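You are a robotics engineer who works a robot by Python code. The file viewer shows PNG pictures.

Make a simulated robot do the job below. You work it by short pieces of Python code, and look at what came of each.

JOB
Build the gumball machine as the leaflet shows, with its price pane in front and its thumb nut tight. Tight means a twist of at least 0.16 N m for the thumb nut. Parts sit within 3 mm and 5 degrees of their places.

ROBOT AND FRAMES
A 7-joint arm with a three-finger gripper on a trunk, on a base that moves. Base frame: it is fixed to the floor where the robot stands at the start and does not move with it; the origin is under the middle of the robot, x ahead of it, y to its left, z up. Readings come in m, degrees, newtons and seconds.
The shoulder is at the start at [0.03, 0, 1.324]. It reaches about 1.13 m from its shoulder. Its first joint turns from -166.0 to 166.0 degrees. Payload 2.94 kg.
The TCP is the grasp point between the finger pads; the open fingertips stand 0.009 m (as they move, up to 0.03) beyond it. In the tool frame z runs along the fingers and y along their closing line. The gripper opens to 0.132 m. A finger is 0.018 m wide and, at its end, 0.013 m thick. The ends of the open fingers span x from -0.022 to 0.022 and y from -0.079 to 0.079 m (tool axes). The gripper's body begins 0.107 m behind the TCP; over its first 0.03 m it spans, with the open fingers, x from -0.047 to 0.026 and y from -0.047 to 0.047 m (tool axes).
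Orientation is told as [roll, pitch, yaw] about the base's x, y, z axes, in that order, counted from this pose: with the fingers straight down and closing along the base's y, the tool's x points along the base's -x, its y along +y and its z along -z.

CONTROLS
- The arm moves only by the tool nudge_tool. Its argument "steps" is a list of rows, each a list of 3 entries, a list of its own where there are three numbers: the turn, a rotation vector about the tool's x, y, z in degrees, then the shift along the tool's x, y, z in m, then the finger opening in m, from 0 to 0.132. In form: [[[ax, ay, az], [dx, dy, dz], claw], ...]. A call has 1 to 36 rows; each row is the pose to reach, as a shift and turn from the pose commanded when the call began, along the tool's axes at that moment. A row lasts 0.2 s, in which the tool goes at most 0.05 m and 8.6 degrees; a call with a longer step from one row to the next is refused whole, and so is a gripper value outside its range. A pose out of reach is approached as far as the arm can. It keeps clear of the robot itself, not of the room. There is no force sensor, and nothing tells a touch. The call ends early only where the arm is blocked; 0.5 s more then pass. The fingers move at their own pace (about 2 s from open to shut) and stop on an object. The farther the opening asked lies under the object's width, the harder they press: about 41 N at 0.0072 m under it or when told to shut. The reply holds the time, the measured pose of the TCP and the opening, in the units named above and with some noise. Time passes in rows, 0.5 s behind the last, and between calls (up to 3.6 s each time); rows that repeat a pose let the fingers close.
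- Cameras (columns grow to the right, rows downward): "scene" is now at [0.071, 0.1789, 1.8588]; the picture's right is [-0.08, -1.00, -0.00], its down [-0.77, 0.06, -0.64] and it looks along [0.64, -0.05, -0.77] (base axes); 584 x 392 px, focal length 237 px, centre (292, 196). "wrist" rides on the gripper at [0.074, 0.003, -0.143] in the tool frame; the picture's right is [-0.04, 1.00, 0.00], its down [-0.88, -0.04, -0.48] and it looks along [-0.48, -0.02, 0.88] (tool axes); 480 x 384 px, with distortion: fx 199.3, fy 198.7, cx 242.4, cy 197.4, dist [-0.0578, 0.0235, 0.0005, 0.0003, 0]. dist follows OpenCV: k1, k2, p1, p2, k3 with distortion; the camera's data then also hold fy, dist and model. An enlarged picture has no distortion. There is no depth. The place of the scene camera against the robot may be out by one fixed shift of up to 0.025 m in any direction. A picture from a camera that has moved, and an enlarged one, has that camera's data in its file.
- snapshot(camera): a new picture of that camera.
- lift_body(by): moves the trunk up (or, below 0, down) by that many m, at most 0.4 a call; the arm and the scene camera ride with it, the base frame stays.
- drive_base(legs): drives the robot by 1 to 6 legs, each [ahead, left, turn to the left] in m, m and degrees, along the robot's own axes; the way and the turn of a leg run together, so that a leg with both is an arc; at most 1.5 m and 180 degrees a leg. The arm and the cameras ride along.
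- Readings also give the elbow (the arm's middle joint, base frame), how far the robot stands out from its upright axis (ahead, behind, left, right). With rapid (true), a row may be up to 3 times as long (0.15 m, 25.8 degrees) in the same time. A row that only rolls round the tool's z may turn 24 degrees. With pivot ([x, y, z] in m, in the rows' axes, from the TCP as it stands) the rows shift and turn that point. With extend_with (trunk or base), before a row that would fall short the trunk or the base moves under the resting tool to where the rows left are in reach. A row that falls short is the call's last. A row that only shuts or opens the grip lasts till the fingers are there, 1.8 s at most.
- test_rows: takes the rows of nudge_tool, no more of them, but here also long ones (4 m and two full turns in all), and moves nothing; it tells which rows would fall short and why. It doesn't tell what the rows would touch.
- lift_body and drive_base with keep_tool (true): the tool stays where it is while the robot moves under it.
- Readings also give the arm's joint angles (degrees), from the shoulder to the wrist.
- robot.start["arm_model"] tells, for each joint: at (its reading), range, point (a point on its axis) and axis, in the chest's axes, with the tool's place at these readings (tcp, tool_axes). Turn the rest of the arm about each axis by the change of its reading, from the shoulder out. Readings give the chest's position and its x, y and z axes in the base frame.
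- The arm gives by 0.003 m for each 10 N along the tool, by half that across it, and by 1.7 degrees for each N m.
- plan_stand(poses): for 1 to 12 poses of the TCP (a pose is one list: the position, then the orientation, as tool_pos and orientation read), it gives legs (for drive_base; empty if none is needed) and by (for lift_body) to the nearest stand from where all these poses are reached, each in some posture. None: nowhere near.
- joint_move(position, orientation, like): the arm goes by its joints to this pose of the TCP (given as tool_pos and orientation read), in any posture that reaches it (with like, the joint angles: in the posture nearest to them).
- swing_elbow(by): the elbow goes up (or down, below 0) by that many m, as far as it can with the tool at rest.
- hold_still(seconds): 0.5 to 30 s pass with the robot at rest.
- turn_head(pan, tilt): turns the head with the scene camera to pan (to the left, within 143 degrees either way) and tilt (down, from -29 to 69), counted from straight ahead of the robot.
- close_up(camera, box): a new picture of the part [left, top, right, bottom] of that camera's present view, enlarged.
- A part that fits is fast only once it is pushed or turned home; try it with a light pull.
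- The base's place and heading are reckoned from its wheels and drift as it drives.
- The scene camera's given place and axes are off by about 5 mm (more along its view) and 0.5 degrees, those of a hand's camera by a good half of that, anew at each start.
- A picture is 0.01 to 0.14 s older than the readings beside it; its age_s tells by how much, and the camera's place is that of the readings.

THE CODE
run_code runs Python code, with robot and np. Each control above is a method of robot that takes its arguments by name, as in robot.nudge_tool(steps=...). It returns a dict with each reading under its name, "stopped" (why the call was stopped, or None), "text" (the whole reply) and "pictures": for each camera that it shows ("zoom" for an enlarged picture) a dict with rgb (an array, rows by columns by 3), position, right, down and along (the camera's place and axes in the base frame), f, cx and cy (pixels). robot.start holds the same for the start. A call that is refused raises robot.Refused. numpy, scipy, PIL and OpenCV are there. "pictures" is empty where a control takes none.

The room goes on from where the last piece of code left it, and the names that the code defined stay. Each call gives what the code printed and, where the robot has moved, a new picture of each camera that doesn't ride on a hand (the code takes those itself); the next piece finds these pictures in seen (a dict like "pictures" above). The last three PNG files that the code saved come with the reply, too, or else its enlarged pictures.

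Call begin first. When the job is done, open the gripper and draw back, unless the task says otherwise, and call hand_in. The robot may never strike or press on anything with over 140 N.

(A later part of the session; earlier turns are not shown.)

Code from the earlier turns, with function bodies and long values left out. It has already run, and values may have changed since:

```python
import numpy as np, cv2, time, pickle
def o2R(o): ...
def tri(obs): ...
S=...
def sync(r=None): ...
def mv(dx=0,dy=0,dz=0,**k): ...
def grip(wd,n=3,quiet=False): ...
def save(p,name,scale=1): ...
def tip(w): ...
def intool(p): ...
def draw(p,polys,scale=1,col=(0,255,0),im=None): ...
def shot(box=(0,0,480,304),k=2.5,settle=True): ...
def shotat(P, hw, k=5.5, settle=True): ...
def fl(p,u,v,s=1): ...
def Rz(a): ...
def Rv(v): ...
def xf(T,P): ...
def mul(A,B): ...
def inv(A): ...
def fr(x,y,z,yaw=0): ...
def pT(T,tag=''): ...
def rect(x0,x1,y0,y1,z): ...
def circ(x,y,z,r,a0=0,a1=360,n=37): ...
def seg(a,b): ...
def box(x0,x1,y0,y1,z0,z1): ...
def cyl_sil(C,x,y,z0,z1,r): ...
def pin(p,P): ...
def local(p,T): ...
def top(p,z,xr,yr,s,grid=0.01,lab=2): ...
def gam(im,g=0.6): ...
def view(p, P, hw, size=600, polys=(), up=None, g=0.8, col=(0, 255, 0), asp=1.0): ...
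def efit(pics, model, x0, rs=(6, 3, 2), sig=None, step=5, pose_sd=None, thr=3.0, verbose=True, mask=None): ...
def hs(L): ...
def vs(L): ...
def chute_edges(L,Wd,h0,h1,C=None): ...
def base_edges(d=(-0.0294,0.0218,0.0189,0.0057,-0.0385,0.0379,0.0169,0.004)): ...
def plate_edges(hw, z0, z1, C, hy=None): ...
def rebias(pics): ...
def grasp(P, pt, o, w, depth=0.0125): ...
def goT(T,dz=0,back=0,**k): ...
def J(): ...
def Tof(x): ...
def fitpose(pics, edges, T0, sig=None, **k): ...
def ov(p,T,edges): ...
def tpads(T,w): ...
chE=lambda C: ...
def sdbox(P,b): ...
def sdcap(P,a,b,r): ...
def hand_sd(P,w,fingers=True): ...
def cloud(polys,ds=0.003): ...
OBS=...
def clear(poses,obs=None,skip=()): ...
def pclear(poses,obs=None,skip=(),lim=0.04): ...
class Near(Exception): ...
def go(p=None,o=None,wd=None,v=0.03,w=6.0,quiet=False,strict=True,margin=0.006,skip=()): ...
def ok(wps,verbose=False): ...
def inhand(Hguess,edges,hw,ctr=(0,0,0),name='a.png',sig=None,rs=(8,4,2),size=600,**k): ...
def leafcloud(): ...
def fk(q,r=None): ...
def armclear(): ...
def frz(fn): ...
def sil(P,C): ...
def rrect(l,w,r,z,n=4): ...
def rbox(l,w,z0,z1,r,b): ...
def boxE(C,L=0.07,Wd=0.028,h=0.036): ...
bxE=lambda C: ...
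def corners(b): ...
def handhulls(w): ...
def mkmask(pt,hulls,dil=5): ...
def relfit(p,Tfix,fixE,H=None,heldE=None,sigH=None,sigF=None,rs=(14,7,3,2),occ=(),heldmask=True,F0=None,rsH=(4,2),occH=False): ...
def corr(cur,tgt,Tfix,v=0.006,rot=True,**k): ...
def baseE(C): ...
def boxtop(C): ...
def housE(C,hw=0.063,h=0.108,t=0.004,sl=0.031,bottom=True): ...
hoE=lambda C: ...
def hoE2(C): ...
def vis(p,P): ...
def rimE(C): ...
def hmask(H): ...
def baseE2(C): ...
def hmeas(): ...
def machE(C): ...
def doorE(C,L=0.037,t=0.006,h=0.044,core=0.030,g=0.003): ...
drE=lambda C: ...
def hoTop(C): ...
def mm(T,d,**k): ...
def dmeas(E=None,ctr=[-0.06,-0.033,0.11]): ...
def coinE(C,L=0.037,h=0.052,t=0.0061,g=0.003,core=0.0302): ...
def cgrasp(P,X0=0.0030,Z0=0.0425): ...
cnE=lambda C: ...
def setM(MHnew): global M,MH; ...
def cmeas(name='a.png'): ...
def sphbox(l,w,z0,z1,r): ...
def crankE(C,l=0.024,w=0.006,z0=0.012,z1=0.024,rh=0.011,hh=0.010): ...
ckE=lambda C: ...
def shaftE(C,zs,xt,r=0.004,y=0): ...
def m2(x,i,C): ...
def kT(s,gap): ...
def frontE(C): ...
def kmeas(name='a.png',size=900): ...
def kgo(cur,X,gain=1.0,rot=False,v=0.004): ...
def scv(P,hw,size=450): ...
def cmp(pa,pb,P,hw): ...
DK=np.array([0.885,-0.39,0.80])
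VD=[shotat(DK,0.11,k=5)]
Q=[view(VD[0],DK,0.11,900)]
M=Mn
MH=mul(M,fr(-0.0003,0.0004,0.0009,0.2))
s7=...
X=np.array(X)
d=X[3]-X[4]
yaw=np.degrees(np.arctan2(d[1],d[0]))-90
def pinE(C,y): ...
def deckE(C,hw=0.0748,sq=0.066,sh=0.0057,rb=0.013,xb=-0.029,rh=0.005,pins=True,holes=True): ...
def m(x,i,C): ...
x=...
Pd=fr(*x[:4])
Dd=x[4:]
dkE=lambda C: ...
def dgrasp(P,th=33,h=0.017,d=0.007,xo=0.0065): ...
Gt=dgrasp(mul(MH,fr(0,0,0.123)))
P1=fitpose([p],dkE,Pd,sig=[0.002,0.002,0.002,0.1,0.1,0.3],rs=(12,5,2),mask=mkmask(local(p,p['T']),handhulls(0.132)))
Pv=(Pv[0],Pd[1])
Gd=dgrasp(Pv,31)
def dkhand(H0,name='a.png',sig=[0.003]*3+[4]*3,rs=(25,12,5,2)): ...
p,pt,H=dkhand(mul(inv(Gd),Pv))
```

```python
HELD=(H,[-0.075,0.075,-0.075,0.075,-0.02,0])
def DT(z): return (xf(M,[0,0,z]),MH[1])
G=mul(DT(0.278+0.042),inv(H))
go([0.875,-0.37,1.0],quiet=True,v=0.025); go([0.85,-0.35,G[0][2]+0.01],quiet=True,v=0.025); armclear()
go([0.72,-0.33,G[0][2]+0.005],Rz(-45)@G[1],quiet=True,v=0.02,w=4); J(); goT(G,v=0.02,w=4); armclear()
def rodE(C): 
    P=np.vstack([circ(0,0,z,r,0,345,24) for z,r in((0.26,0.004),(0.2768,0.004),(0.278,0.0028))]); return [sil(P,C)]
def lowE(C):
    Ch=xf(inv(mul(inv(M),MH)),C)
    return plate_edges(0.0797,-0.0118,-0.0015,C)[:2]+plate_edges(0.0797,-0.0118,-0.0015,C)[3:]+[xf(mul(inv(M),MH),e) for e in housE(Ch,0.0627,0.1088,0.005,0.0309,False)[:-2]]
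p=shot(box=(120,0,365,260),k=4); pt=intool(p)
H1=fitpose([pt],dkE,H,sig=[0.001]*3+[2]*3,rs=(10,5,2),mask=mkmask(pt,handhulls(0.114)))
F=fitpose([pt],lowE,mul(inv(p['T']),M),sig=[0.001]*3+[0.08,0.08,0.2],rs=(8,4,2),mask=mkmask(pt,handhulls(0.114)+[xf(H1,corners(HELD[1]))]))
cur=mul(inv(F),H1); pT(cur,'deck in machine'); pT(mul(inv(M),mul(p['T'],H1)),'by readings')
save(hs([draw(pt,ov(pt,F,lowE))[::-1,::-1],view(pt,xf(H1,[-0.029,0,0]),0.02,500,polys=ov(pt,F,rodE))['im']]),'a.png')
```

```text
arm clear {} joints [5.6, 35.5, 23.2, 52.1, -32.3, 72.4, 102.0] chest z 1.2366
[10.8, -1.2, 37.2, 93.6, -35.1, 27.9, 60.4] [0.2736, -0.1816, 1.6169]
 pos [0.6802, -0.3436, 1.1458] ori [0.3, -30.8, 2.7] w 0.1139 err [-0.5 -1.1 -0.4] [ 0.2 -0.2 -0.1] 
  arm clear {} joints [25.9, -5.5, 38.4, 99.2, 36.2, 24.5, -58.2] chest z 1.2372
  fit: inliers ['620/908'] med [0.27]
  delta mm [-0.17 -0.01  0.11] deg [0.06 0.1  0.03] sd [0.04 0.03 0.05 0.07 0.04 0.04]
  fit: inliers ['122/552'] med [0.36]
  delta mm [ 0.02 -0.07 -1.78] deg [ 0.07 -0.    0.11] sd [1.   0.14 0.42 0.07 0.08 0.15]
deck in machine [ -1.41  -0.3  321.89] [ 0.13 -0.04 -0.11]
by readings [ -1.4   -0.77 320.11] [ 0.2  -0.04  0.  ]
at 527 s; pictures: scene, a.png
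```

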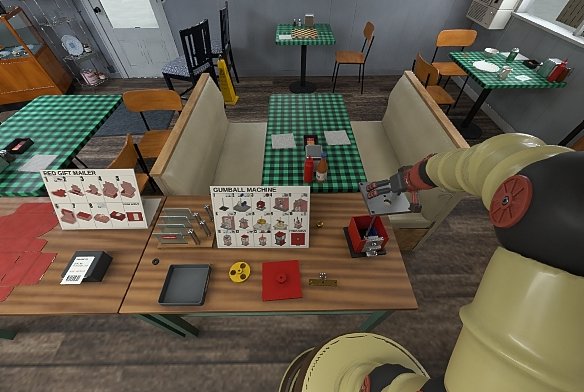

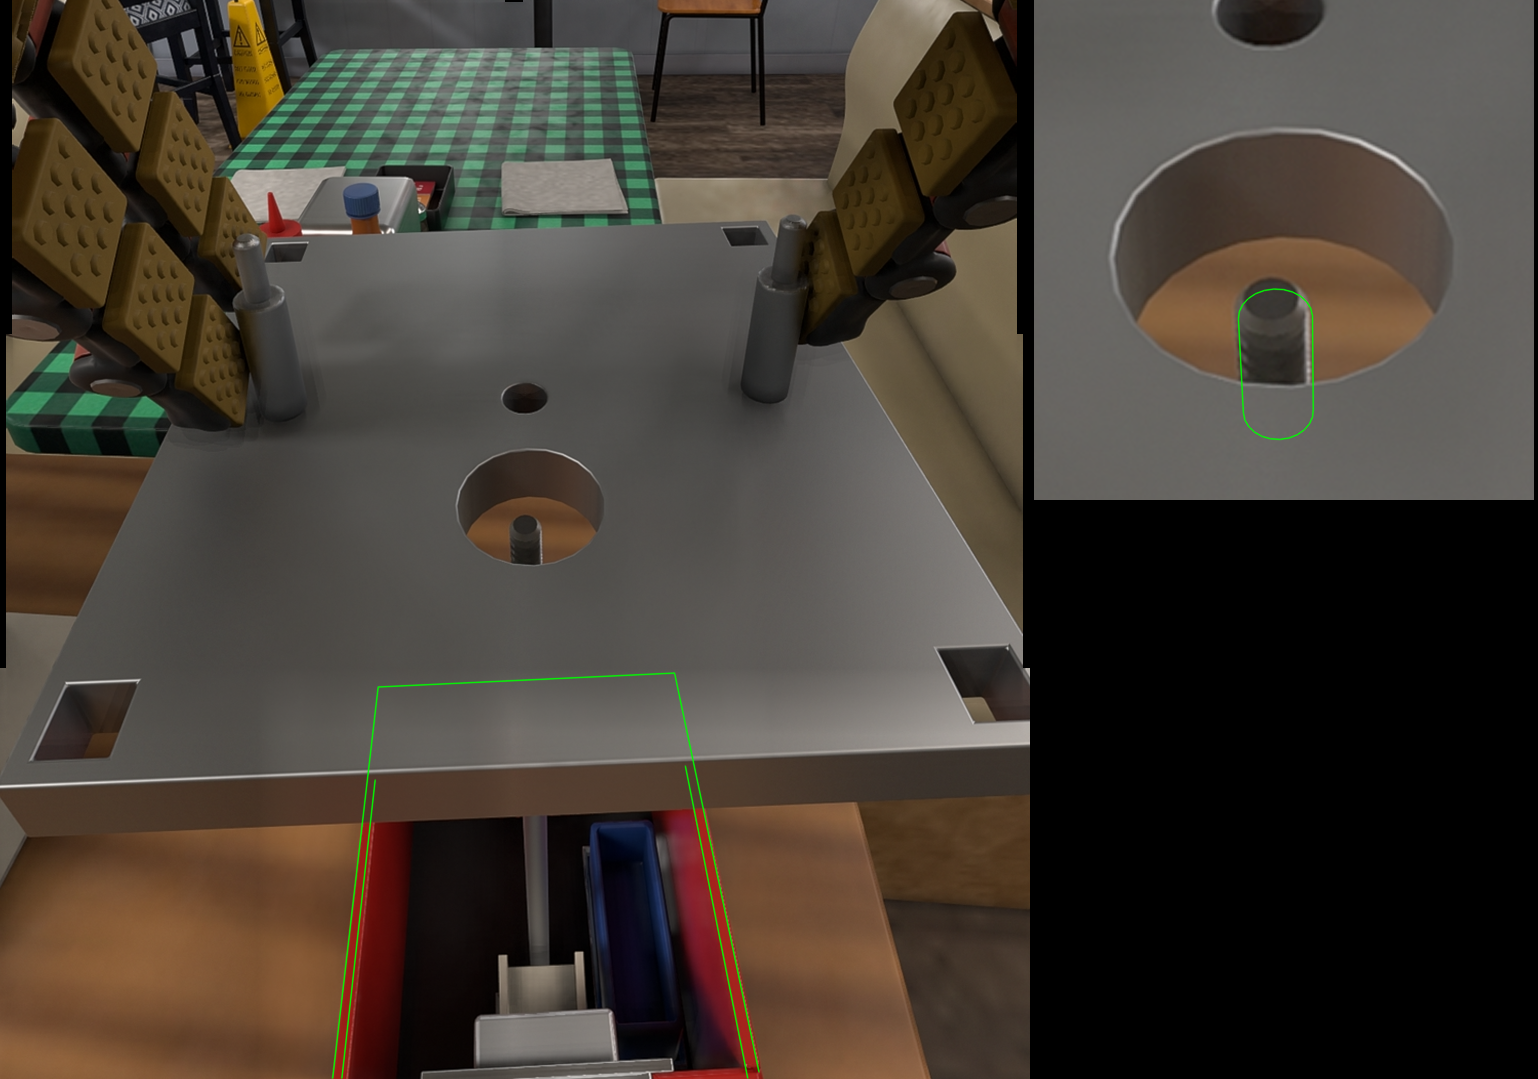

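```python
H=H1
mm(M,[1.3,0.6,-20],v=0.006); mm(M,[0,0,-13],v=0.002)
p,pt,H1=dkhand(H,None,rs=(10,5,2)); pT(mul(inv(M),mul(p['T'],H1)),'by readings')
ims=[view(pt,xf(H1,[-0.01,0,0]),0.035,500)['im']]
if np.linalg.norm(H1[0]-H[0])<0.001:
    mm(M,[0,0,-16],v=0.003); p,pt,H1=dkhand(H,None,rs=(10,5,2)); pT(mul(inv(M),mul(p['T'],H1)),'by readings'); ims.append(view(pt,xf(H1,[-0.0,0,0]),0.015,500)['im'])
save(hs(ims),'a.png')
```

```text
pos [0.6799, -0.3414, 1.1256] ori [0.4, -30.6, 2.7] w 0.1139 err [-2.1  0.5 -0.6] [ 0.3 -0.  -0. ] 
 pos [0.6814, -0.3436, 1.1121] ori [0.2, -30.7, 2.6] w 0.1139 err [-0.6 -1.7 -1.1] [ 0.1 -0.1 -0.3] 
  fit: inliers ['650/908'] med [0.25]
  delta mm [ 0.03  0.01 -0.02] deg [-0.  0. -0.] sd [0.03 0.03 0.05 0.07 0.04 0.04]
by readings [  0.32  -0.32 286.57] [ 0.19 -0.01  0.05]
 pos [0.6805, -0.3421, 1.0982] ori [0.3, -30.8, 2.4] w 0.1139 err [-1.5 -0.2  1. ] [ 0.2 -0.2 -0.4] 
  fit: inliers ['644/908'] med [0.25]
  delta mm [ 0.03  0.01 -0.04] deg [0.02 0.01 0.01] sd [0.03 0.03 0.05 0.07 0.04 0.04]
by readings [ -0.52   0.21 271.5 ] [ 0.31  0.05 -0.06]
at 533 s; pictures: scene, a.png
```

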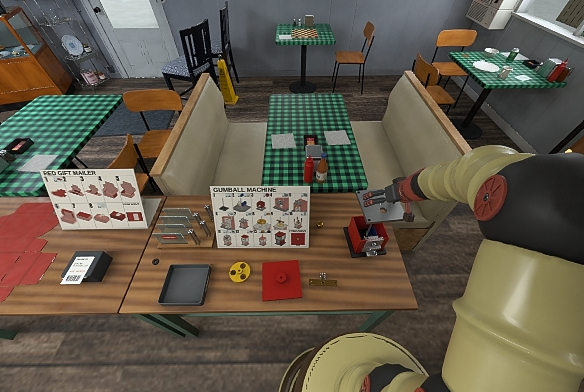

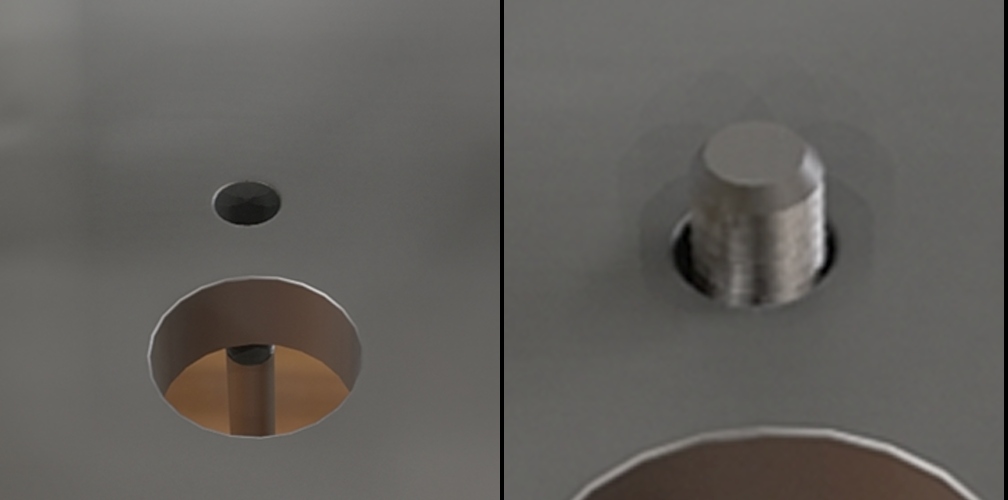

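```python
def dkmeas():
    p=shot(box=(110,0,375,300),k=4); pt=intool(p)
    H1=fitpose([pt],dkE,H,sig=[0.001]*3+[2]*3,rs=(10,5,2),mask=mkmask(pt,handhulls(0.114)))
    cur=mul(inv(M),mul(p['T'],H1)); pT(cur,'by readings'); return p,pt,H1,cur
ims=[]
mm(M,[-0.5,0,-50],v=0.008); p,pt,H1,cur=dkmeas(); ims.append(view(pt,xf(H1,[0,0,0]),0.012,400)['im']); J()
if np.linalg.norm(H1[0]-H[0])<0.001:
    mm(M,[0,0,-50],v=0.008); p,pt,H1,cur=dkmeas(); ims.append(view(pt,xf(H1,[0,0,0]),0.012,400)['im']); J()
if np.linalg.norm(H1[0]-H[0])<0.001:
    mm(M,[0,0,-34],v=0.008); p,pt,H1,cur=dkmeas(); ims.append(view(pt,xf(H1,[0,0,0]),0.012,400)['im']); J()
save(hs(ims),'a.png')
F=mul(inv(p['T']),M); save(draw(pt,ov(pt,F,lowE))[::-1,::-1],'b.png',0.8)
```

```text
pos [0.681, -0.343, 1.0464] ori [0.3, -30.5, 2.6] w 0.1139 err [-0.5 -1.1 -0.8] [ 0.2  0.1 -0.2] 
  fit: inliers ['646/908'] med [0.28]
  delta mm [ 0.02  0.03 -0.04] deg [0.01 0.01 0.  ] sd [0.03 0.03 0.05 0.07 0.04 0.04]
by readings [  0.47  -0.58 221.03] [0.32 0.01 0.05]
[25.8, -4.6, 53.7, 91.9, 52.1, 17.9, -74.9] [0.2768, -0.2277, 1.5773]
 pos [0.6803, -0.3422, 0.9978] ori [0.2, -30.8, 2.6] w 0.1139 err [-1.2 -0.3  0.6] [ 0.1 -0.2 -0.3] 
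  fit: inliers ['632/908'] med [0.27]
  delta mm [ 0.    0.03 -0.03] deg [0.04 0.06 0.02] sd [0.03 0.03 0.05 0.07 0.04 0.04]
by readings [ -0.31   0.73 171.97] [0.32 0.07 0.06]
[25.7, -5.1, 64.1, 84.9, 59.9, 16.3, -83.0] [0.2866, -0.2326, 1.5382]
 pos [0.6818, -0.3425, 0.9637] ori [0.4, -30.6, 2.6] w 0.1139 err [ 0.3 -0.6  0.5] [ 0.3 -0.  -0.1] 
  fit: inliers ['584/908'] med [0.26]
  delta mm [-0.03  0.03 -0.02] deg [0.01 0.19 0.01] sd [0.03 0.03 0.05 0.07 0.04 0.04]
by readings [  0.49  -0.02 137.44] [0.33 0.25 0.06]
[25.7, -4.9, 71.1, 79.1, 64.1, 15.6, -87.4] [0.2971, -0.237, 1.5115]
at 540 s; pictures: scene, a.png, b.png
```

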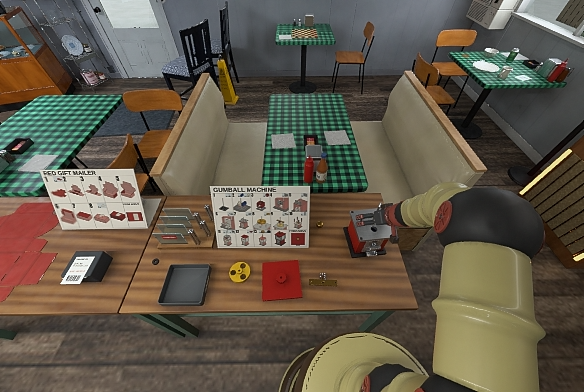

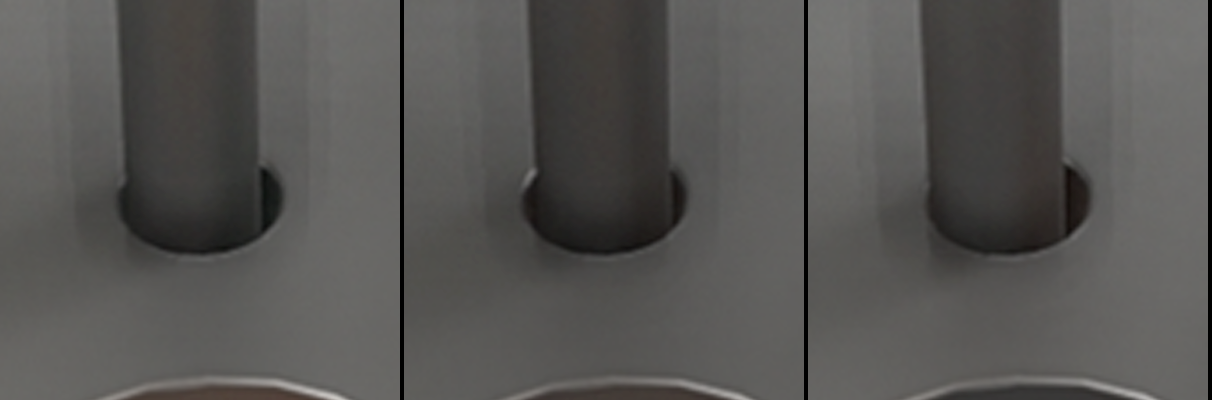

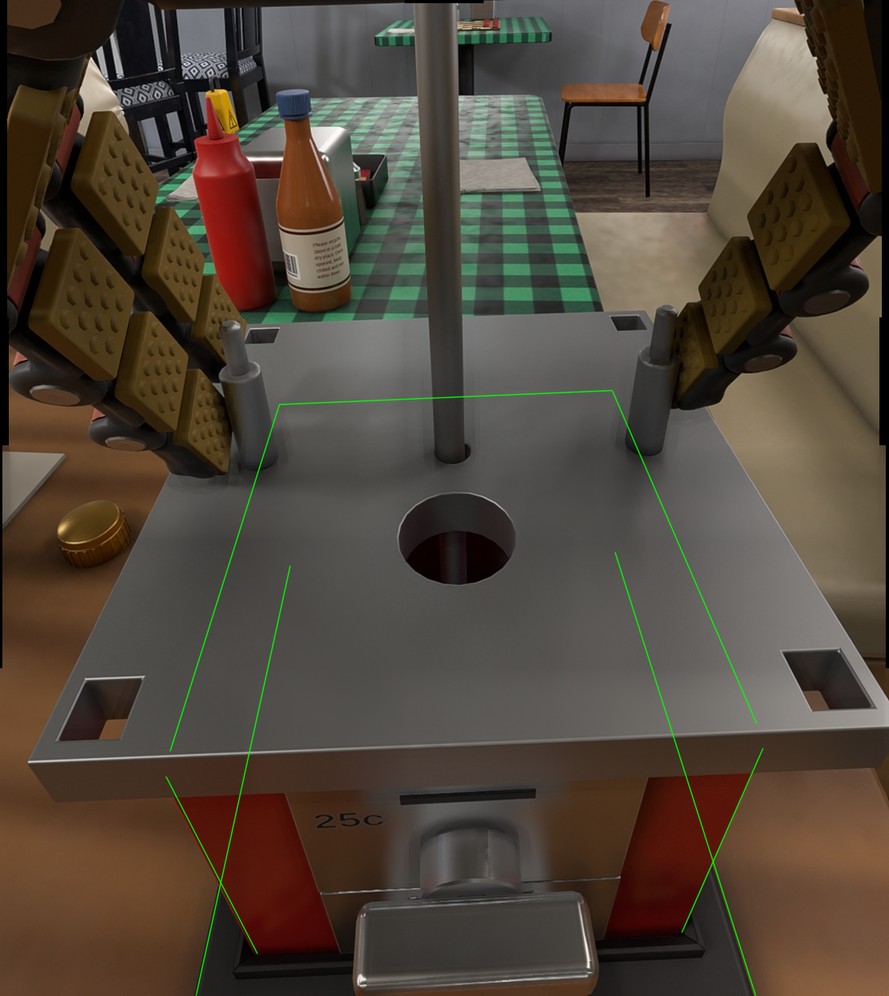

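```python
ims=[]
mm(M,[-0.6,0.8,-5],v=0.002); p,pt,H1,cur=dkmeas(); ims.append(view(pt,xf(H1,[0,0,0]),0.012,400)['im'])
mm(M,[0,0,-5],v=0.0015); p,pt,H1,cur=dkmeas(); ims.append(view(pt,xf(H1,[0,0,0]),0.012,400)['im'])
if np.linalg.norm(H1[0]-H[0])<0.001:
    mm(M,[0,0,-4],v=0.0015); p,pt,H1,cur=dkmeas(); ims.append(view(pt,xf(H1,[0,0,0]),0.012,400)['im'])
save(hs(ims),'a.png')
```

```text
pos [0.6822, -0.3416, 0.9574] ori [0.2, -30.6, 2.6] w 0.1139 err [ 1.3 -0.5 -0.8] [ 0.1 -0.  -0.3] 
  fit: inliers ['607/908'] med [0.23]
  delta mm [-0.03  0.02 -0.02] deg [-0.03  0.19 -0.02] sd [0.03 0.03 0.05 0.07 0.04 0.04]
by readings [  0.63   0.53 131.13] [ 0.12  0.21 -0.06]
 pos [0.6813, -0.3407, 0.954] ori [0.2, -30.6, 2.7] w 0.1139 err [0.4 0.4 0.8] [ 0.1 -0.  -0.2] 
  fit: inliers ['623/905'] med [0.24]
  delta mm [-0.28  0.01 -0.01] deg [-0.02  1.24 -0.  ] sd [0.03 0.03 0.05 0.07 0.04 0.04]
by readings [  0.07   1.99 127.94] [0.34 1.31 0.11]
 pos [0.68, -0.341, 0.9502] ori [0.1, -30.8, 2.8] w 0.1139 err [-0.9  0.1  1. ] [ 0.  -0.2 -0.1] 
  fit: inliers ['618/907'] med [0.22]
  delta mm [-0.02  0.01  0.  ] deg [-0.04  0.12 -0.01] sd [0.03 0.03 0.05 0.07 0.04 0.04]
by readings [ -0.38   1.24 124.12] [-0.03  0.02  0.13]
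at 546 s; pictures: scene, a.png
```

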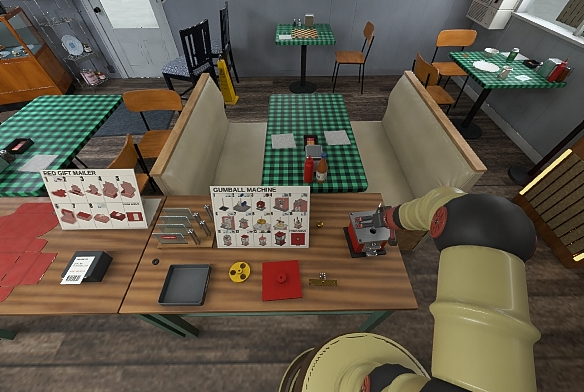

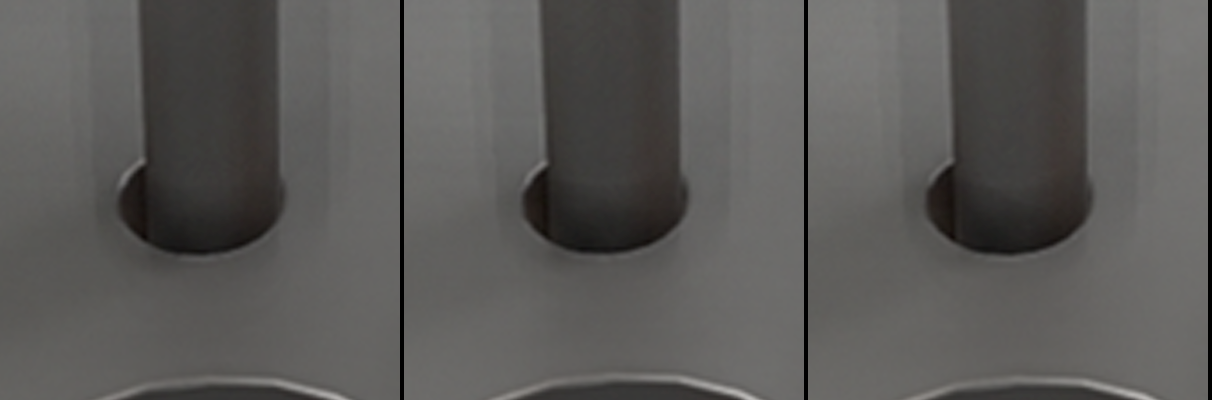

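```python
mm(M,[0,-0.3,-1.5],v=0.001); p,pt,H1,cur=dkmeas()
grip(0.132,3); HELD=None
go(S.p-S.R[:,2]*0.05,v=0.012,margin=0)
OBS['deck']=(cloud([xf(M,e) for e in box(-0.075,0.075,-0.075,0.075,0.11,0.124)+[seg([0,s*0.052,0.124],[0,s*0.052,0.166]) for s in(-1,1)]]),0.002)
go([0.57,-0.345,1.03],[0,-5,2]); V1=shotat(xf(M,[0,0,0.1]),0.12,k=5)
go([0.55,-0.3,0.95],[0,-30,-20],quiet=True);go([0.54,-0.28,0.87],[0,-50,-30]); armclear(); V2=shotat(xf(M,[0,0,0.08]),0.12,k=5)
DF=mul(M,fr(-0.0003,0.0005,0.124,0.2))
def m(x,i,C):
    T=mul(M,(x[:3],Rv([0,0,x[3]]))); Cl=frz(lambda: xf(inv(T),C)); B=mul(T,(x[4:7],Rv(x[7:10]))); Cb=frz(lambda: xf(inv(B),C))
    E=plate_edges(0.0797,-0.0118,-0.0015,Cl)+cyl_sil(Cl,0,0,0.14,0.25,0.004)
    return [xf(T,e) for e in E]+[xf(B,e) for e in (dkE(Cb) if Cb[2]>0.05 else dkE(Cb)[:4]+dkE(Cb)[-8:])]
x=efit([V1,V2],m,np.r_[0,0,0,0,0,0,0.124,0,0,0],rs=(10,5,3,2),pose_sd=0.0005,sig=[.002]*3+[1]+[.002]*3+[2]*3); print(x[:3]*1000,x[3],x[4:7]*1000,x[7:])
save(hs([view(v,xf(M,[0,0,0.09]),0.13,750,polys=m(x,2,v['position']),up=[0,0,1])['im'] for v in efit.cams]),'a.png')
```

```text
pos [0.6799, -0.341, 0.9502] ori [0.1, -30.8, 2.8] w 0.1139 err [-1.   0.4  2.5] [ 0.  -0.2 -0.1] 
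  fit: inliers ['616/908'] med [0.22]
  delta mm [-0.03  0.01  0.01] deg [-0.03  0.1  -0.  ] sd [0.03 0.03 0.05 0.07 0.04 0.04]
by readings [ -0.4    1.24 124.11] [-0.02  0.    0.11]
 pos [0.6804, -0.3421, 0.947] ori [0.1, -30.7, 2.8] w 0.132 err [-0.5 -0.7 -0.7] [ 0.  -0.1 -0.1] 
 pos [0.6549, -0.3426, 0.9889] ori [0.1, -30.7, 2.7] w 0.132 err [-0.6  0.2 -1.9] [ 0.  -0.1 -0.2] 
 pos [0.5695, -0.3443, 1.0286] ori [-0.1, -5.2, 2.0] w 0.132 err [-0.5  0.7 -1.4] [-0.1 -0.2 -0. ] 
 pos [0.5402, -0.2806, 0.8694] ori [0.2, -50.1, -30.1] w 0.132 err [ 0.2 -0.6 -0.6] [ 0.1 -0.2  0.1] 
  arm clear {} joints [7.2, -13.8, 96.3, 92.9, 25.0, -45.9, -2.1] chest z 1.2453
  fit: inliers ['712/986', '297/834'] med [0.19, 0.34]
  cam shifts mm [[-0.01, 0.18, 0.25], [0.03, -0.2, -0.21]]
[-0.3389  0.4635 -0.5751] -0.03921447613280795 [ -1.0022   0.8165 124.601 ] [-0.0179  0.009   0.0603]
at 558 s; pictures: scene, a.png
```

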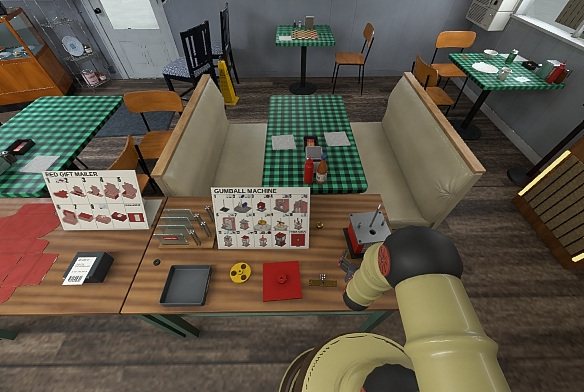

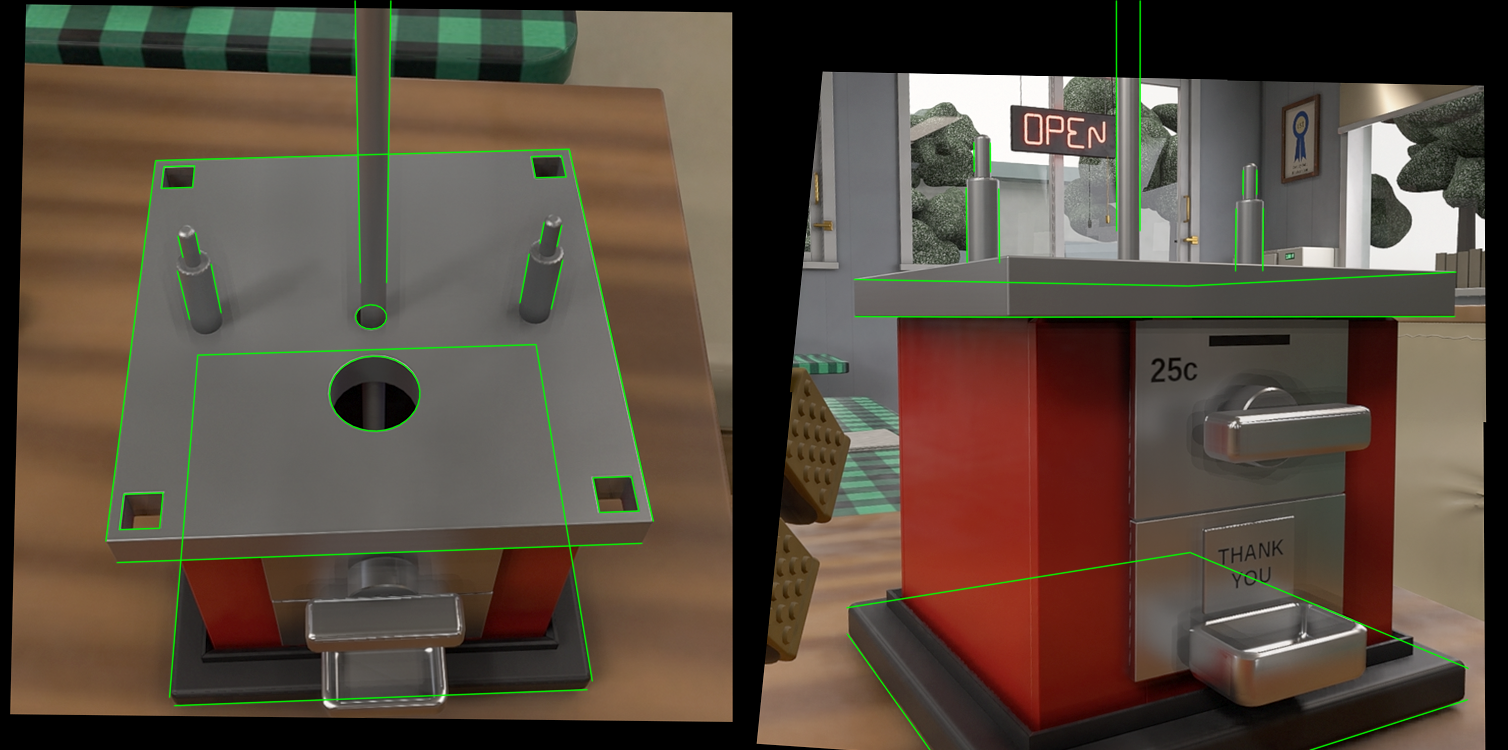

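```python
M=mul(M,fr(-0.0002,0.0003,-0.0003,-0.03)); DF=mul(M,fr(-0.0009,0.0007,0.1244,0.06))
go([0.5,-0.25,1.0],[0,-45,-30],quiet=True)
r=robot.joint_move(position=[0.5,-0.12,1.02],orientation=[0,0,0],like=[-5,0,20,115,0,45,5]); sync(r); J()
BR=np.array([0.5,-0.12,0.79]); WH=np.array([0.57,0.227,0.795])
go([0.49,-0.12,0.89]); VBr=[shotat(BR,0.075,k=5.75)]
go([0.5,-0.09,0.87],[0,-30,-120]); VBr.append(shotat(BR,0.075,k=5.75))
go([0.5,0.0,0.97],[0,0,-30],quiet=True)
go([0.55,0.22,0.9],[0,0,0]); VW=[shotat(WH,0.06,k=5.75)]
go([0.57,0.19,0.87],[0,-25,100]); armclear(); VW.append(shotat(WH,0.06,k=5.75))
QW=[view(v,WH,0.06,700) for v in VW]; save(hs([q['im'] for q in QW]),'a.png')
QB=[view(v,BR,0.075,750,asp=0.7) for v in VBr]; save(hs([q['im'] for q in QB]),'b.png')
```

```text
[-3.8, -1.8, 34.4, 118.6, 0.0, 28.4, 4.6] [0.2625, -0.14, 1.6332]
 pos [0.4889, -0.1208, 0.8908] ori [0.0, 0.0, 0.1] w 0.132 err [-1.1 -0.8  0.8] [-0.   0.2  0. ] 
 pos [0.4995, -0.0903, 0.8712] ori [-0.1, -30.2, -120.1] w 0.132 err [-0.5 -0.3  1.2] [-0.1  0.2 -0.2] 
 pos [0.5475, 0.2192, 0.9002] ori [-0.2, 0.3, -0.2] w 0.132 err [-2.5 -0.8  0.2] [-0.2  0.3 -0.2] 
 pos [0.5673, 0.1893, 0.8716] ori [0.5, -24.8, 99.7] w 0.132 err [-2.7 -0.7  1.6] [-0.3  0.4 -0.1] 
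  arm clear {} joints [-24.9, 4.7, 83.3, 55.4, 42.1, 37.4, -108.3] chest z 1.2345
at 583 s; pictures: scene, a.png, b.png
```

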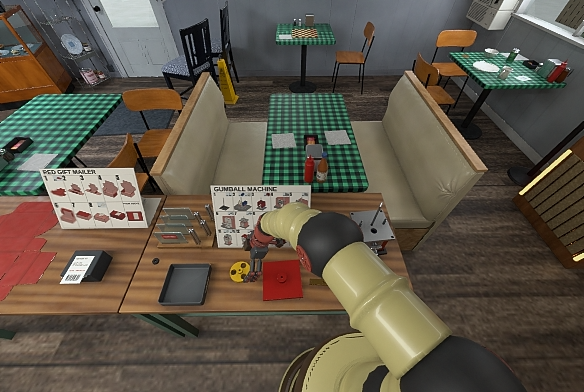

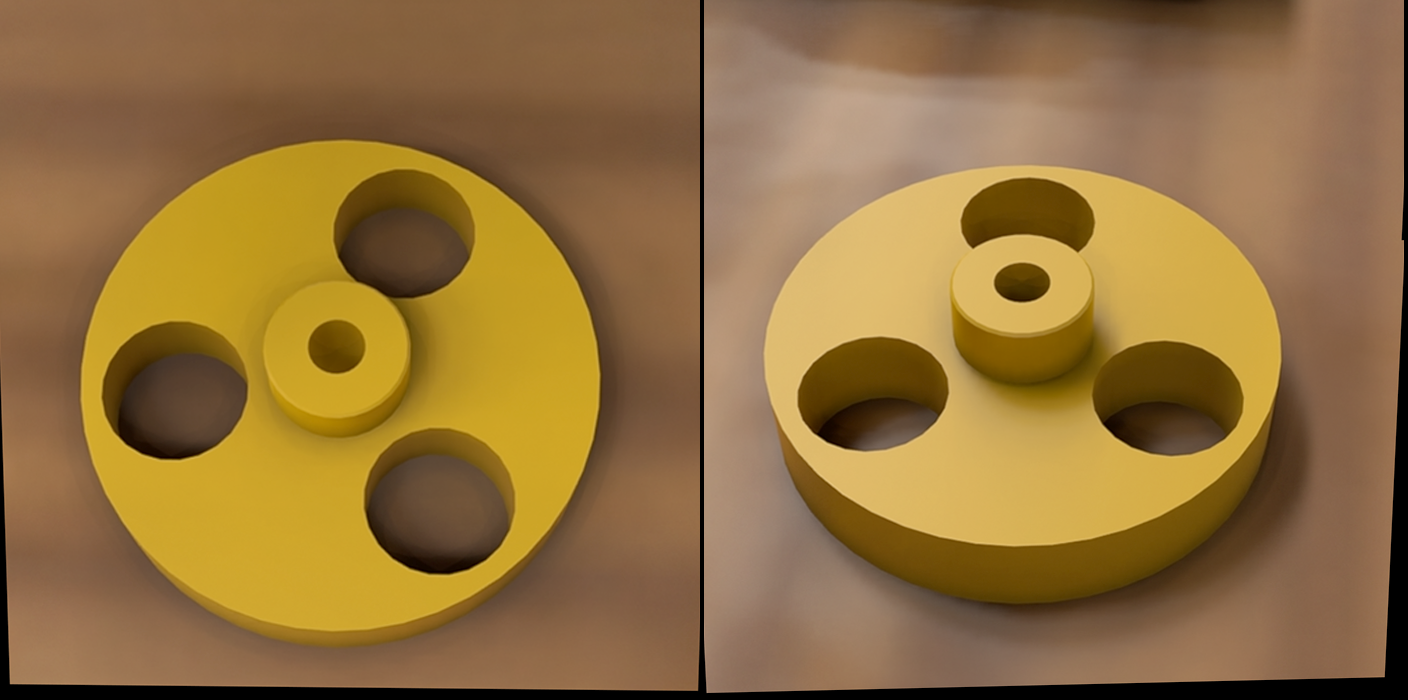

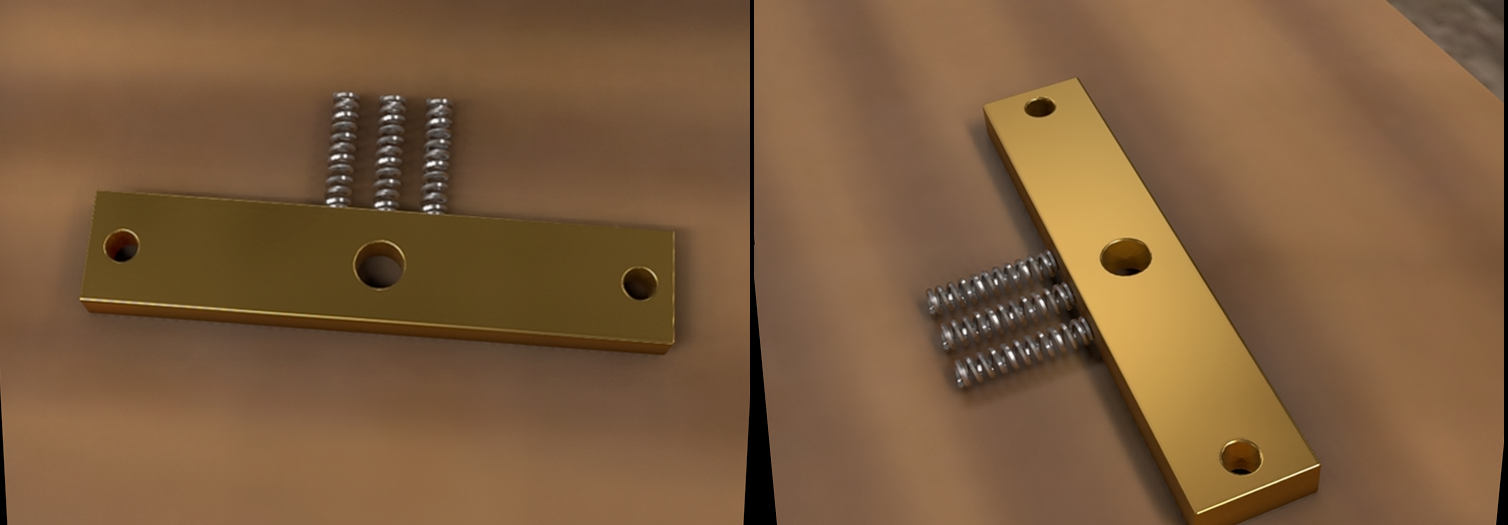

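```python
P,e=tri([(QW[0],336,347),(QW[1],1022-704,282)]); print(P,e)
Ph1,e=tri([(QW[0],175,390),(QW[1],1028-704,221)]); print(Ph1,e)
def cylpts(x,y,r,z0,z1,n=48): return np.vstack([circ(x,y,z,r,0,360-360/n,n) for z in(z0,z1)])
def wheelE(C,R=0.045,h=0.016,rh=0.0125,a=0.029,zh=0.028,r0=0.0048,rhub=0.012):
    E=[sil(cylpts(0,0,R,0,h),C),circ(0,0,zh,r0,n=19)]
    for k in range(3): t=np.pi+k*2*np.pi/3; E.append(circ(a*np.cos(t),a*np.sin(t),h,rh,n=25))
    return E
yaw=np.degrees(np.arctan2(*(Ph1-P)[[1,0]]))-180
def m(x,i,C):
    T=fr(*x[:4]); return [xf(T,e) for e in wheelE(frz(lambda: xf(inv(T),C)),*x[4:])]
x=efit(VW,m,[P[0],P[1],0.781,yaw,0.045,Ph1[2]-0.781,0.0125,0.029,P[2]-0.781,0.0048],rs=(10,5,3,2),pose_sd=0.0005,sig=[.01,.01,.002,5]+[.003]*6); print(x*1000,efit.sd*1000)
Pw=fr(*x[:4]); Dw=x[4:]; whE=lambda C: wheelE(C,*Dw)
im1=hs([view(v,WH,0.06,500,polys=m(x,0,v['position']))['im'] for v in efit.cams])
X=[]
for a,b in [((379,265),(1126,257)),((121,245),(1241,456)),((640,283),(1039,107)),((80,298),(1319,464)),((675,231),(984,106)),((673,343),(1077,78)),((87,312),(1319,491)),((393,98),(944,337))]:
    P,e=tri([(QB[0],*a),(QB[1],b[0]-754,b[1])]); X.append(P); print(P,round(e[0],4))
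X=np.array(X); d=X[2]-X[1]; Pb=fr(X[0][0],X[0][1],X[6][2],np.degrees(np.arctan2(d[1],d[0]))-90); pT(Pb); print(xf(inv(Pb),X)*1000)
save(im1,'a.png')
```

```text
[0.5649 0.2288 0.8093] [0.0004 0.0004]
[0.5627 0.2565 0.7975] [0.0003 0.0003]
  fit: inliers ['384/393', '405/420'] med [0.07, 0.07]
  cam shifts mm [[-0.37, -0.26, 0.13], [0.37, 0.26, -0.15]]
[   565.0076    228.5891    781.4501 -85572.0452     43.8666     15.9421     12.3906     27.9018     27.9253      4.6713] [ 0.3965  0.479   0.8467 83.7092  0.1539  0.1547  0.0504  0.1032  0.2273  0.0808]
[ 0.4996 -0.1211  0.7901] 0.0003
[ 0.5057 -0.0696  0.7906] 0.0003
[ 0.4937 -0.1728  0.7901] 0.0004
[ 0.495  -0.0616  0.7902] 0.0003
[ 0.5043 -0.1809  0.7896] 0.0001
[ 0.4812 -0.178   0.7897] 0.0003
[ 0.4946 -0.0612  0.7817] 0.0003
[ 0.5385 -0.1256  0.7851] 0.0002
 [ 499.58 -121.09  781.72] [  0.     0.   173.39]
[[  0.       0.       8.3674]
 [ -0.1284 -51.8894   8.8977]
 [ -0.1284  52.0289   8.3725]
 [ 11.3471 -58.5483   8.4338]
 [-11.5936  58.9059   7.8676]
 [ 11.661   58.6493   7.9608]
 [ 11.8138 -58.9129   0.    ]
 [-39.135    0.0003   3.4002]]
at 583 s; pictures: a.png
```

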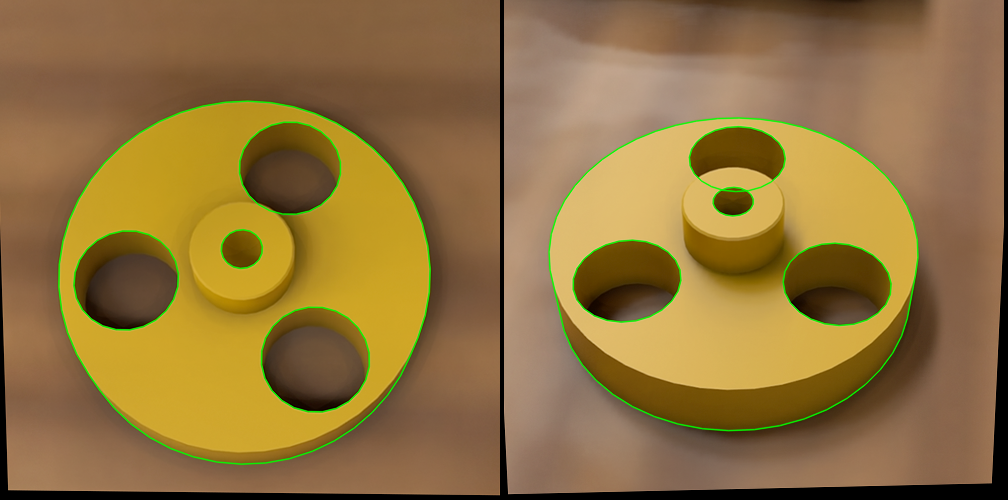

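```python
Pw=fr(*Pw[0],34.43)
def wgrasp(P): return grasp(P,[0,0,0.0092],[0,17,90],0.088,depth=0)
Gt=wgrasp((xf(M,[0,0,0.1244]),M[1])); pclear([(Gt[0]+[0,0,dz],Gt[1],0.088) for dz in np.arange(0,0.18,0.01)]+[(Gt[0],Gt[1],0.102)],lim=0.1)
Gw=wgrasp(Pw); grip(0.108,quiet=True); go(Gw[0]+[0,0,0.07],Gw[1],quiet=True); goT(Gw,dz=0.03); armclear()
p=shotat(WH,0.06,k=5.75); P1=fitpose([p],whE,Pw,sig=[0.002,0.002,0.002,0.1,0.1,0.3],rs=(14,6,2),mask=mkmask(local(p,p['T']),handhulls(0.108)))
Pv=vis(p,P1); pT(Pv); assert np.linalg.norm(Pv[0]-Pw[0])<0.005
Pv=(Pv[0],Pw[1]); Gw=wgrasp(Pv); goT(Gw,v=0.006); grip(0.08,4); mv(dz=0.006,v=0.002); mv(dz=0.03,v=0.01)
H=inhand(mul(inv(Gw),Pv),whE,0.06,(0,0,0.014),rs=(20,10,4,2),size=700)
```

```text
clear {'rod': (np.float64(10.6), 'body', 1), 'chute': (np.float64(82.7), 'fing', 0), 'housing': (np.float64(17.8), 'fing', 0), 'front': (np.float64(35.9), 'fing', 0), 'deck': (np.float64(10.1), 'fing', 18)}
 pos [0.5609, 0.2345, 0.8451] ori [0.2, 16.7, 124.5] w 0.1082 err [ 0.1 -0.2  0.2] [0.1 0.3 0. ] 
  arm clear {} joints [-47.4, 22.0, 67.6, 51.5, -23.1, 45.3, -59.0] chest z 1.2331
  fit: inliers ['522/522'] med [0.09]
  delta mm [-0.03 -1.46 -0.99] deg [-0.    0.02 -0.07] sd [0.03 0.03 0.09 0.09 0.09 0.07]
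 [566.76 228.34 780.34] [-0.24 -0.2  34.38]
 pos [0.5608, 0.2335, 0.8131] ori [0.3, 16.7, 124.5] w 0.1082 err [-1.8 -0.9 -0.7] [ 0.1  0.4 -0. ] 
 pos [0.5607, 0.2336, 0.8135] ori [0.4, 16.9, 124.5] w 0.0868 err [-1.9 -0.8 -0.3] [-0.1  0.4 -0. ] 
 pos [0.5598, 0.2345, 0.8209] ori [0.4, 16.9, 124.5] w 0.0868 err [-2.8  0.1  1.1] [-0.1  0.4 -0. ] 
 pos [0.5624, 0.2344, 0.8503] ori [0.4, 16.7, 124.6] w 0.0868 err [-0.2 -0.   0.5] [0.  0.5 0.1] 
  fit: inliers ['637/667'] med [0.2]
  delta mm [-0.61  0.76  0.47] deg [-0.28 -0.3  -0.11] sd [0.03 0.03 0.07 0.16 0.16 0.07]
at 597 s; pictures: scene, a.png
```

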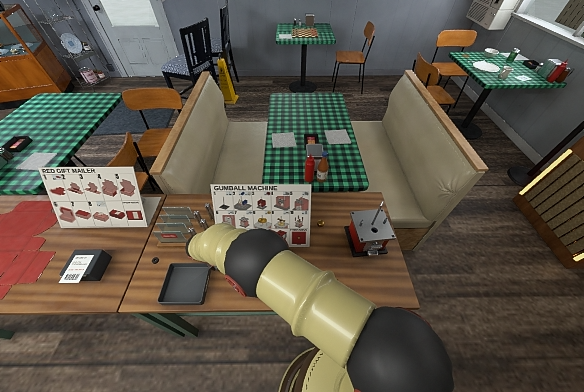

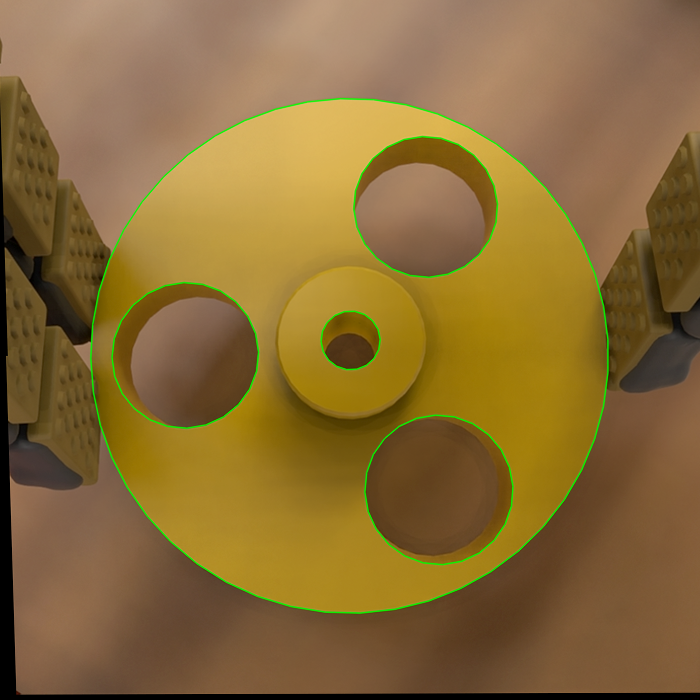

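```python
HELD=(H,[-0.044,0.044,-0.044,0.044,0,0.028])
G=mul((xf(M,[0,0,0.278+0.012]),M[1]),inv(H))
go([0.55,0.2,1.05],quiet=True); go([0.58,-0.15,G[0][2]+0.02],G[1],quiet=True); goT(G,dz=0.01,quiet=True,v=0.02); goT(G,v=0.005); armclear()
def wmeas(name='a.png'):
    p=shotat(xf(mul((S.p,S.R),H),[0,0,0.0]),0.075,k=5.75); pt=intool(p)
    H1=fitpose([pt],whE,H,sig=[0.001]*3+[1]*3,rs=(6,3,2),mask=mkmask(pt,handhulls(0.088)))
    DFl=mul(inv(M),DF); E=lambda C: [xf(DFl,e) for e in dkE(xf(inv(DFl),C))]
    F=fitpose([pt],E,mul(inv(p['T']),M),sig=[0.001]*3+[0.08,0.08,0.2],rs=(10,5,3,2),mask=mkmask(pt,handhulls(0.088)+[xf(H1,cylpts(0,0,0.044,0,0.016))]))
    cur=mul(inv(F),H1); pT(cur,'wheel in machine'); pT(mul(inv(M),mul(p['T'],H1)),'by readings')
    save(hs([view(pt,xf(H1,[0,0,0]),0.07,700,polys=ov(pt,F,E))['im'],view(pt,xf(H1,[0,0,0.01]),0.01,500,polys=[xf(F,circ(0,0,0.278,0.0028)),xf(F,circ(0,0,0.2768,0.004))],g=0.5)['im']]),name)
    return p,pt,F,H1,cur
p,pt,F,H1,cur=wmeas()
```

```text
pos [0.6806, -0.3361, 1.1203] ori [0.5, 16.8, 92.8] w 0.0868 err [-1.  -0.6  1.2] [-0.1  0.2  0.1] 
  arm clear {} joints [11.6, -1.7, 52.3, 69.6, -19.6, 57.5, -93.3] chest z 1.2184
  fit: inliers ['501/667'] med [0.2]
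  delta mm [ 0.01  0.06 -0.09] deg [0.01 0.02 0.04] sd [0.04 0.03 0.08 0.16 0.17 0.08]
  fit: inliers ['206/560'] med [0.16]
  delta mm [-0.81 -0.43  0.06] deg [ 0.01 -0.01  0.  ] sd [0.17 0.18 0.34 0.08 0.08 0.06]
wheel in machine [ -1.06  -0.99 291.26] [-0.07  0.24  0.12]
by readings [ -1.92  -1.45 291.32] [-0.07  0.23  0.13]
at 607 s; pictures: scene, a.png
```

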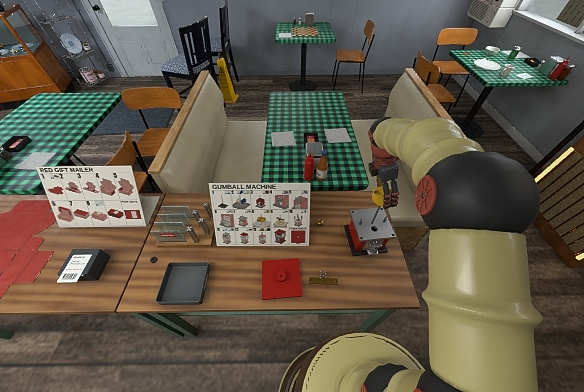

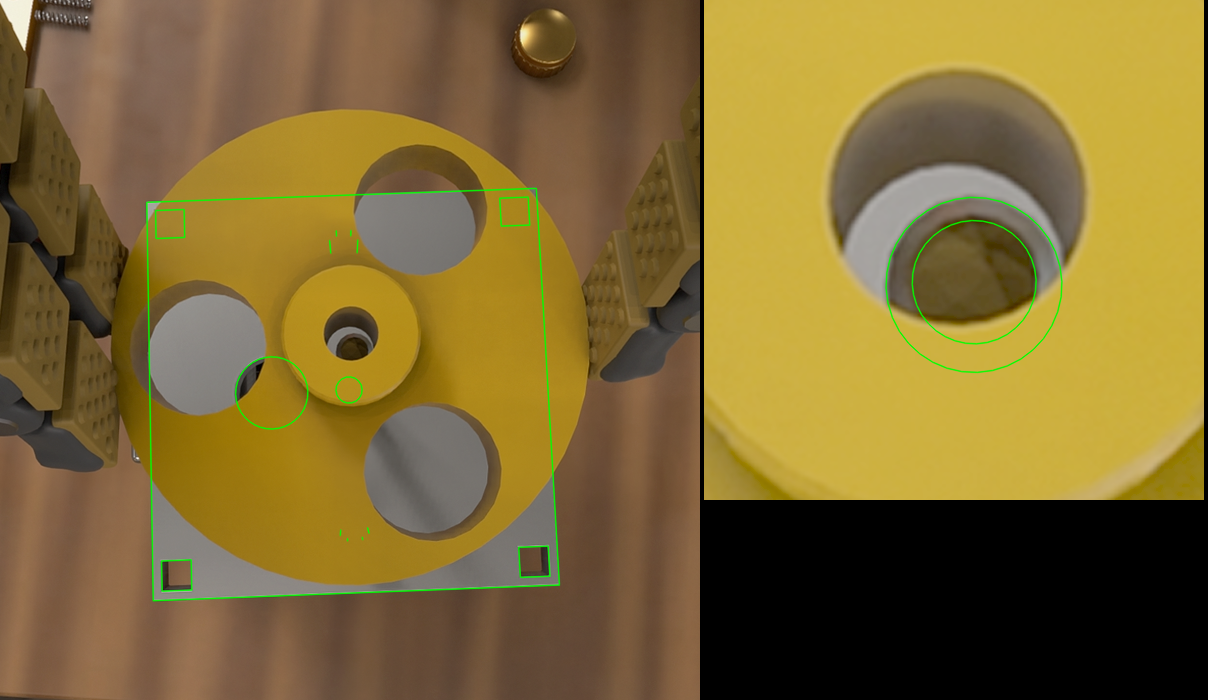

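```python
mm(M,[0.9,0.8,-10.5],v=0.003); p,pt,F,H1,cur=wmeas()
if np.linalg.norm(cur[0][:2])<0.0013:
    mm(M,[-cur[0][0]*600,-cur[0][1]*600,-12],v=0.002); p,pt,F,H1,cur=wmeas()
```

```text
pos [0.6808, -0.3367, 1.1086] ori [0.7, 16.8, 92.9] w 0.0868 err [-1.7 -2.   0. ] [-0.1  0.4  0.1] 
  fit: inliers ['516/666'] med [0.23]
  delta mm [ 0.01  0.07 -0.12] deg [0.04 0.04 0.03] sd [0.04 0.03 0.08 0.16 0.18 0.08]
  fit: inliers ['229/578'] med [0.17]
  delta mm [-0.29 -0.47 -0.73] deg [ 0.01 -0.01 -0.02] sd [0.16 0.17 0.28 0.08 0.08 0.05]
wheel in machine [ -1.14  -0.8  280.49] [-0.05  0.19  0.12]
by readings [ -1.46  -1.32 279.76] [-0.04  0.18  0.1 ]
at 609 s; pictures: scene, a.png
```

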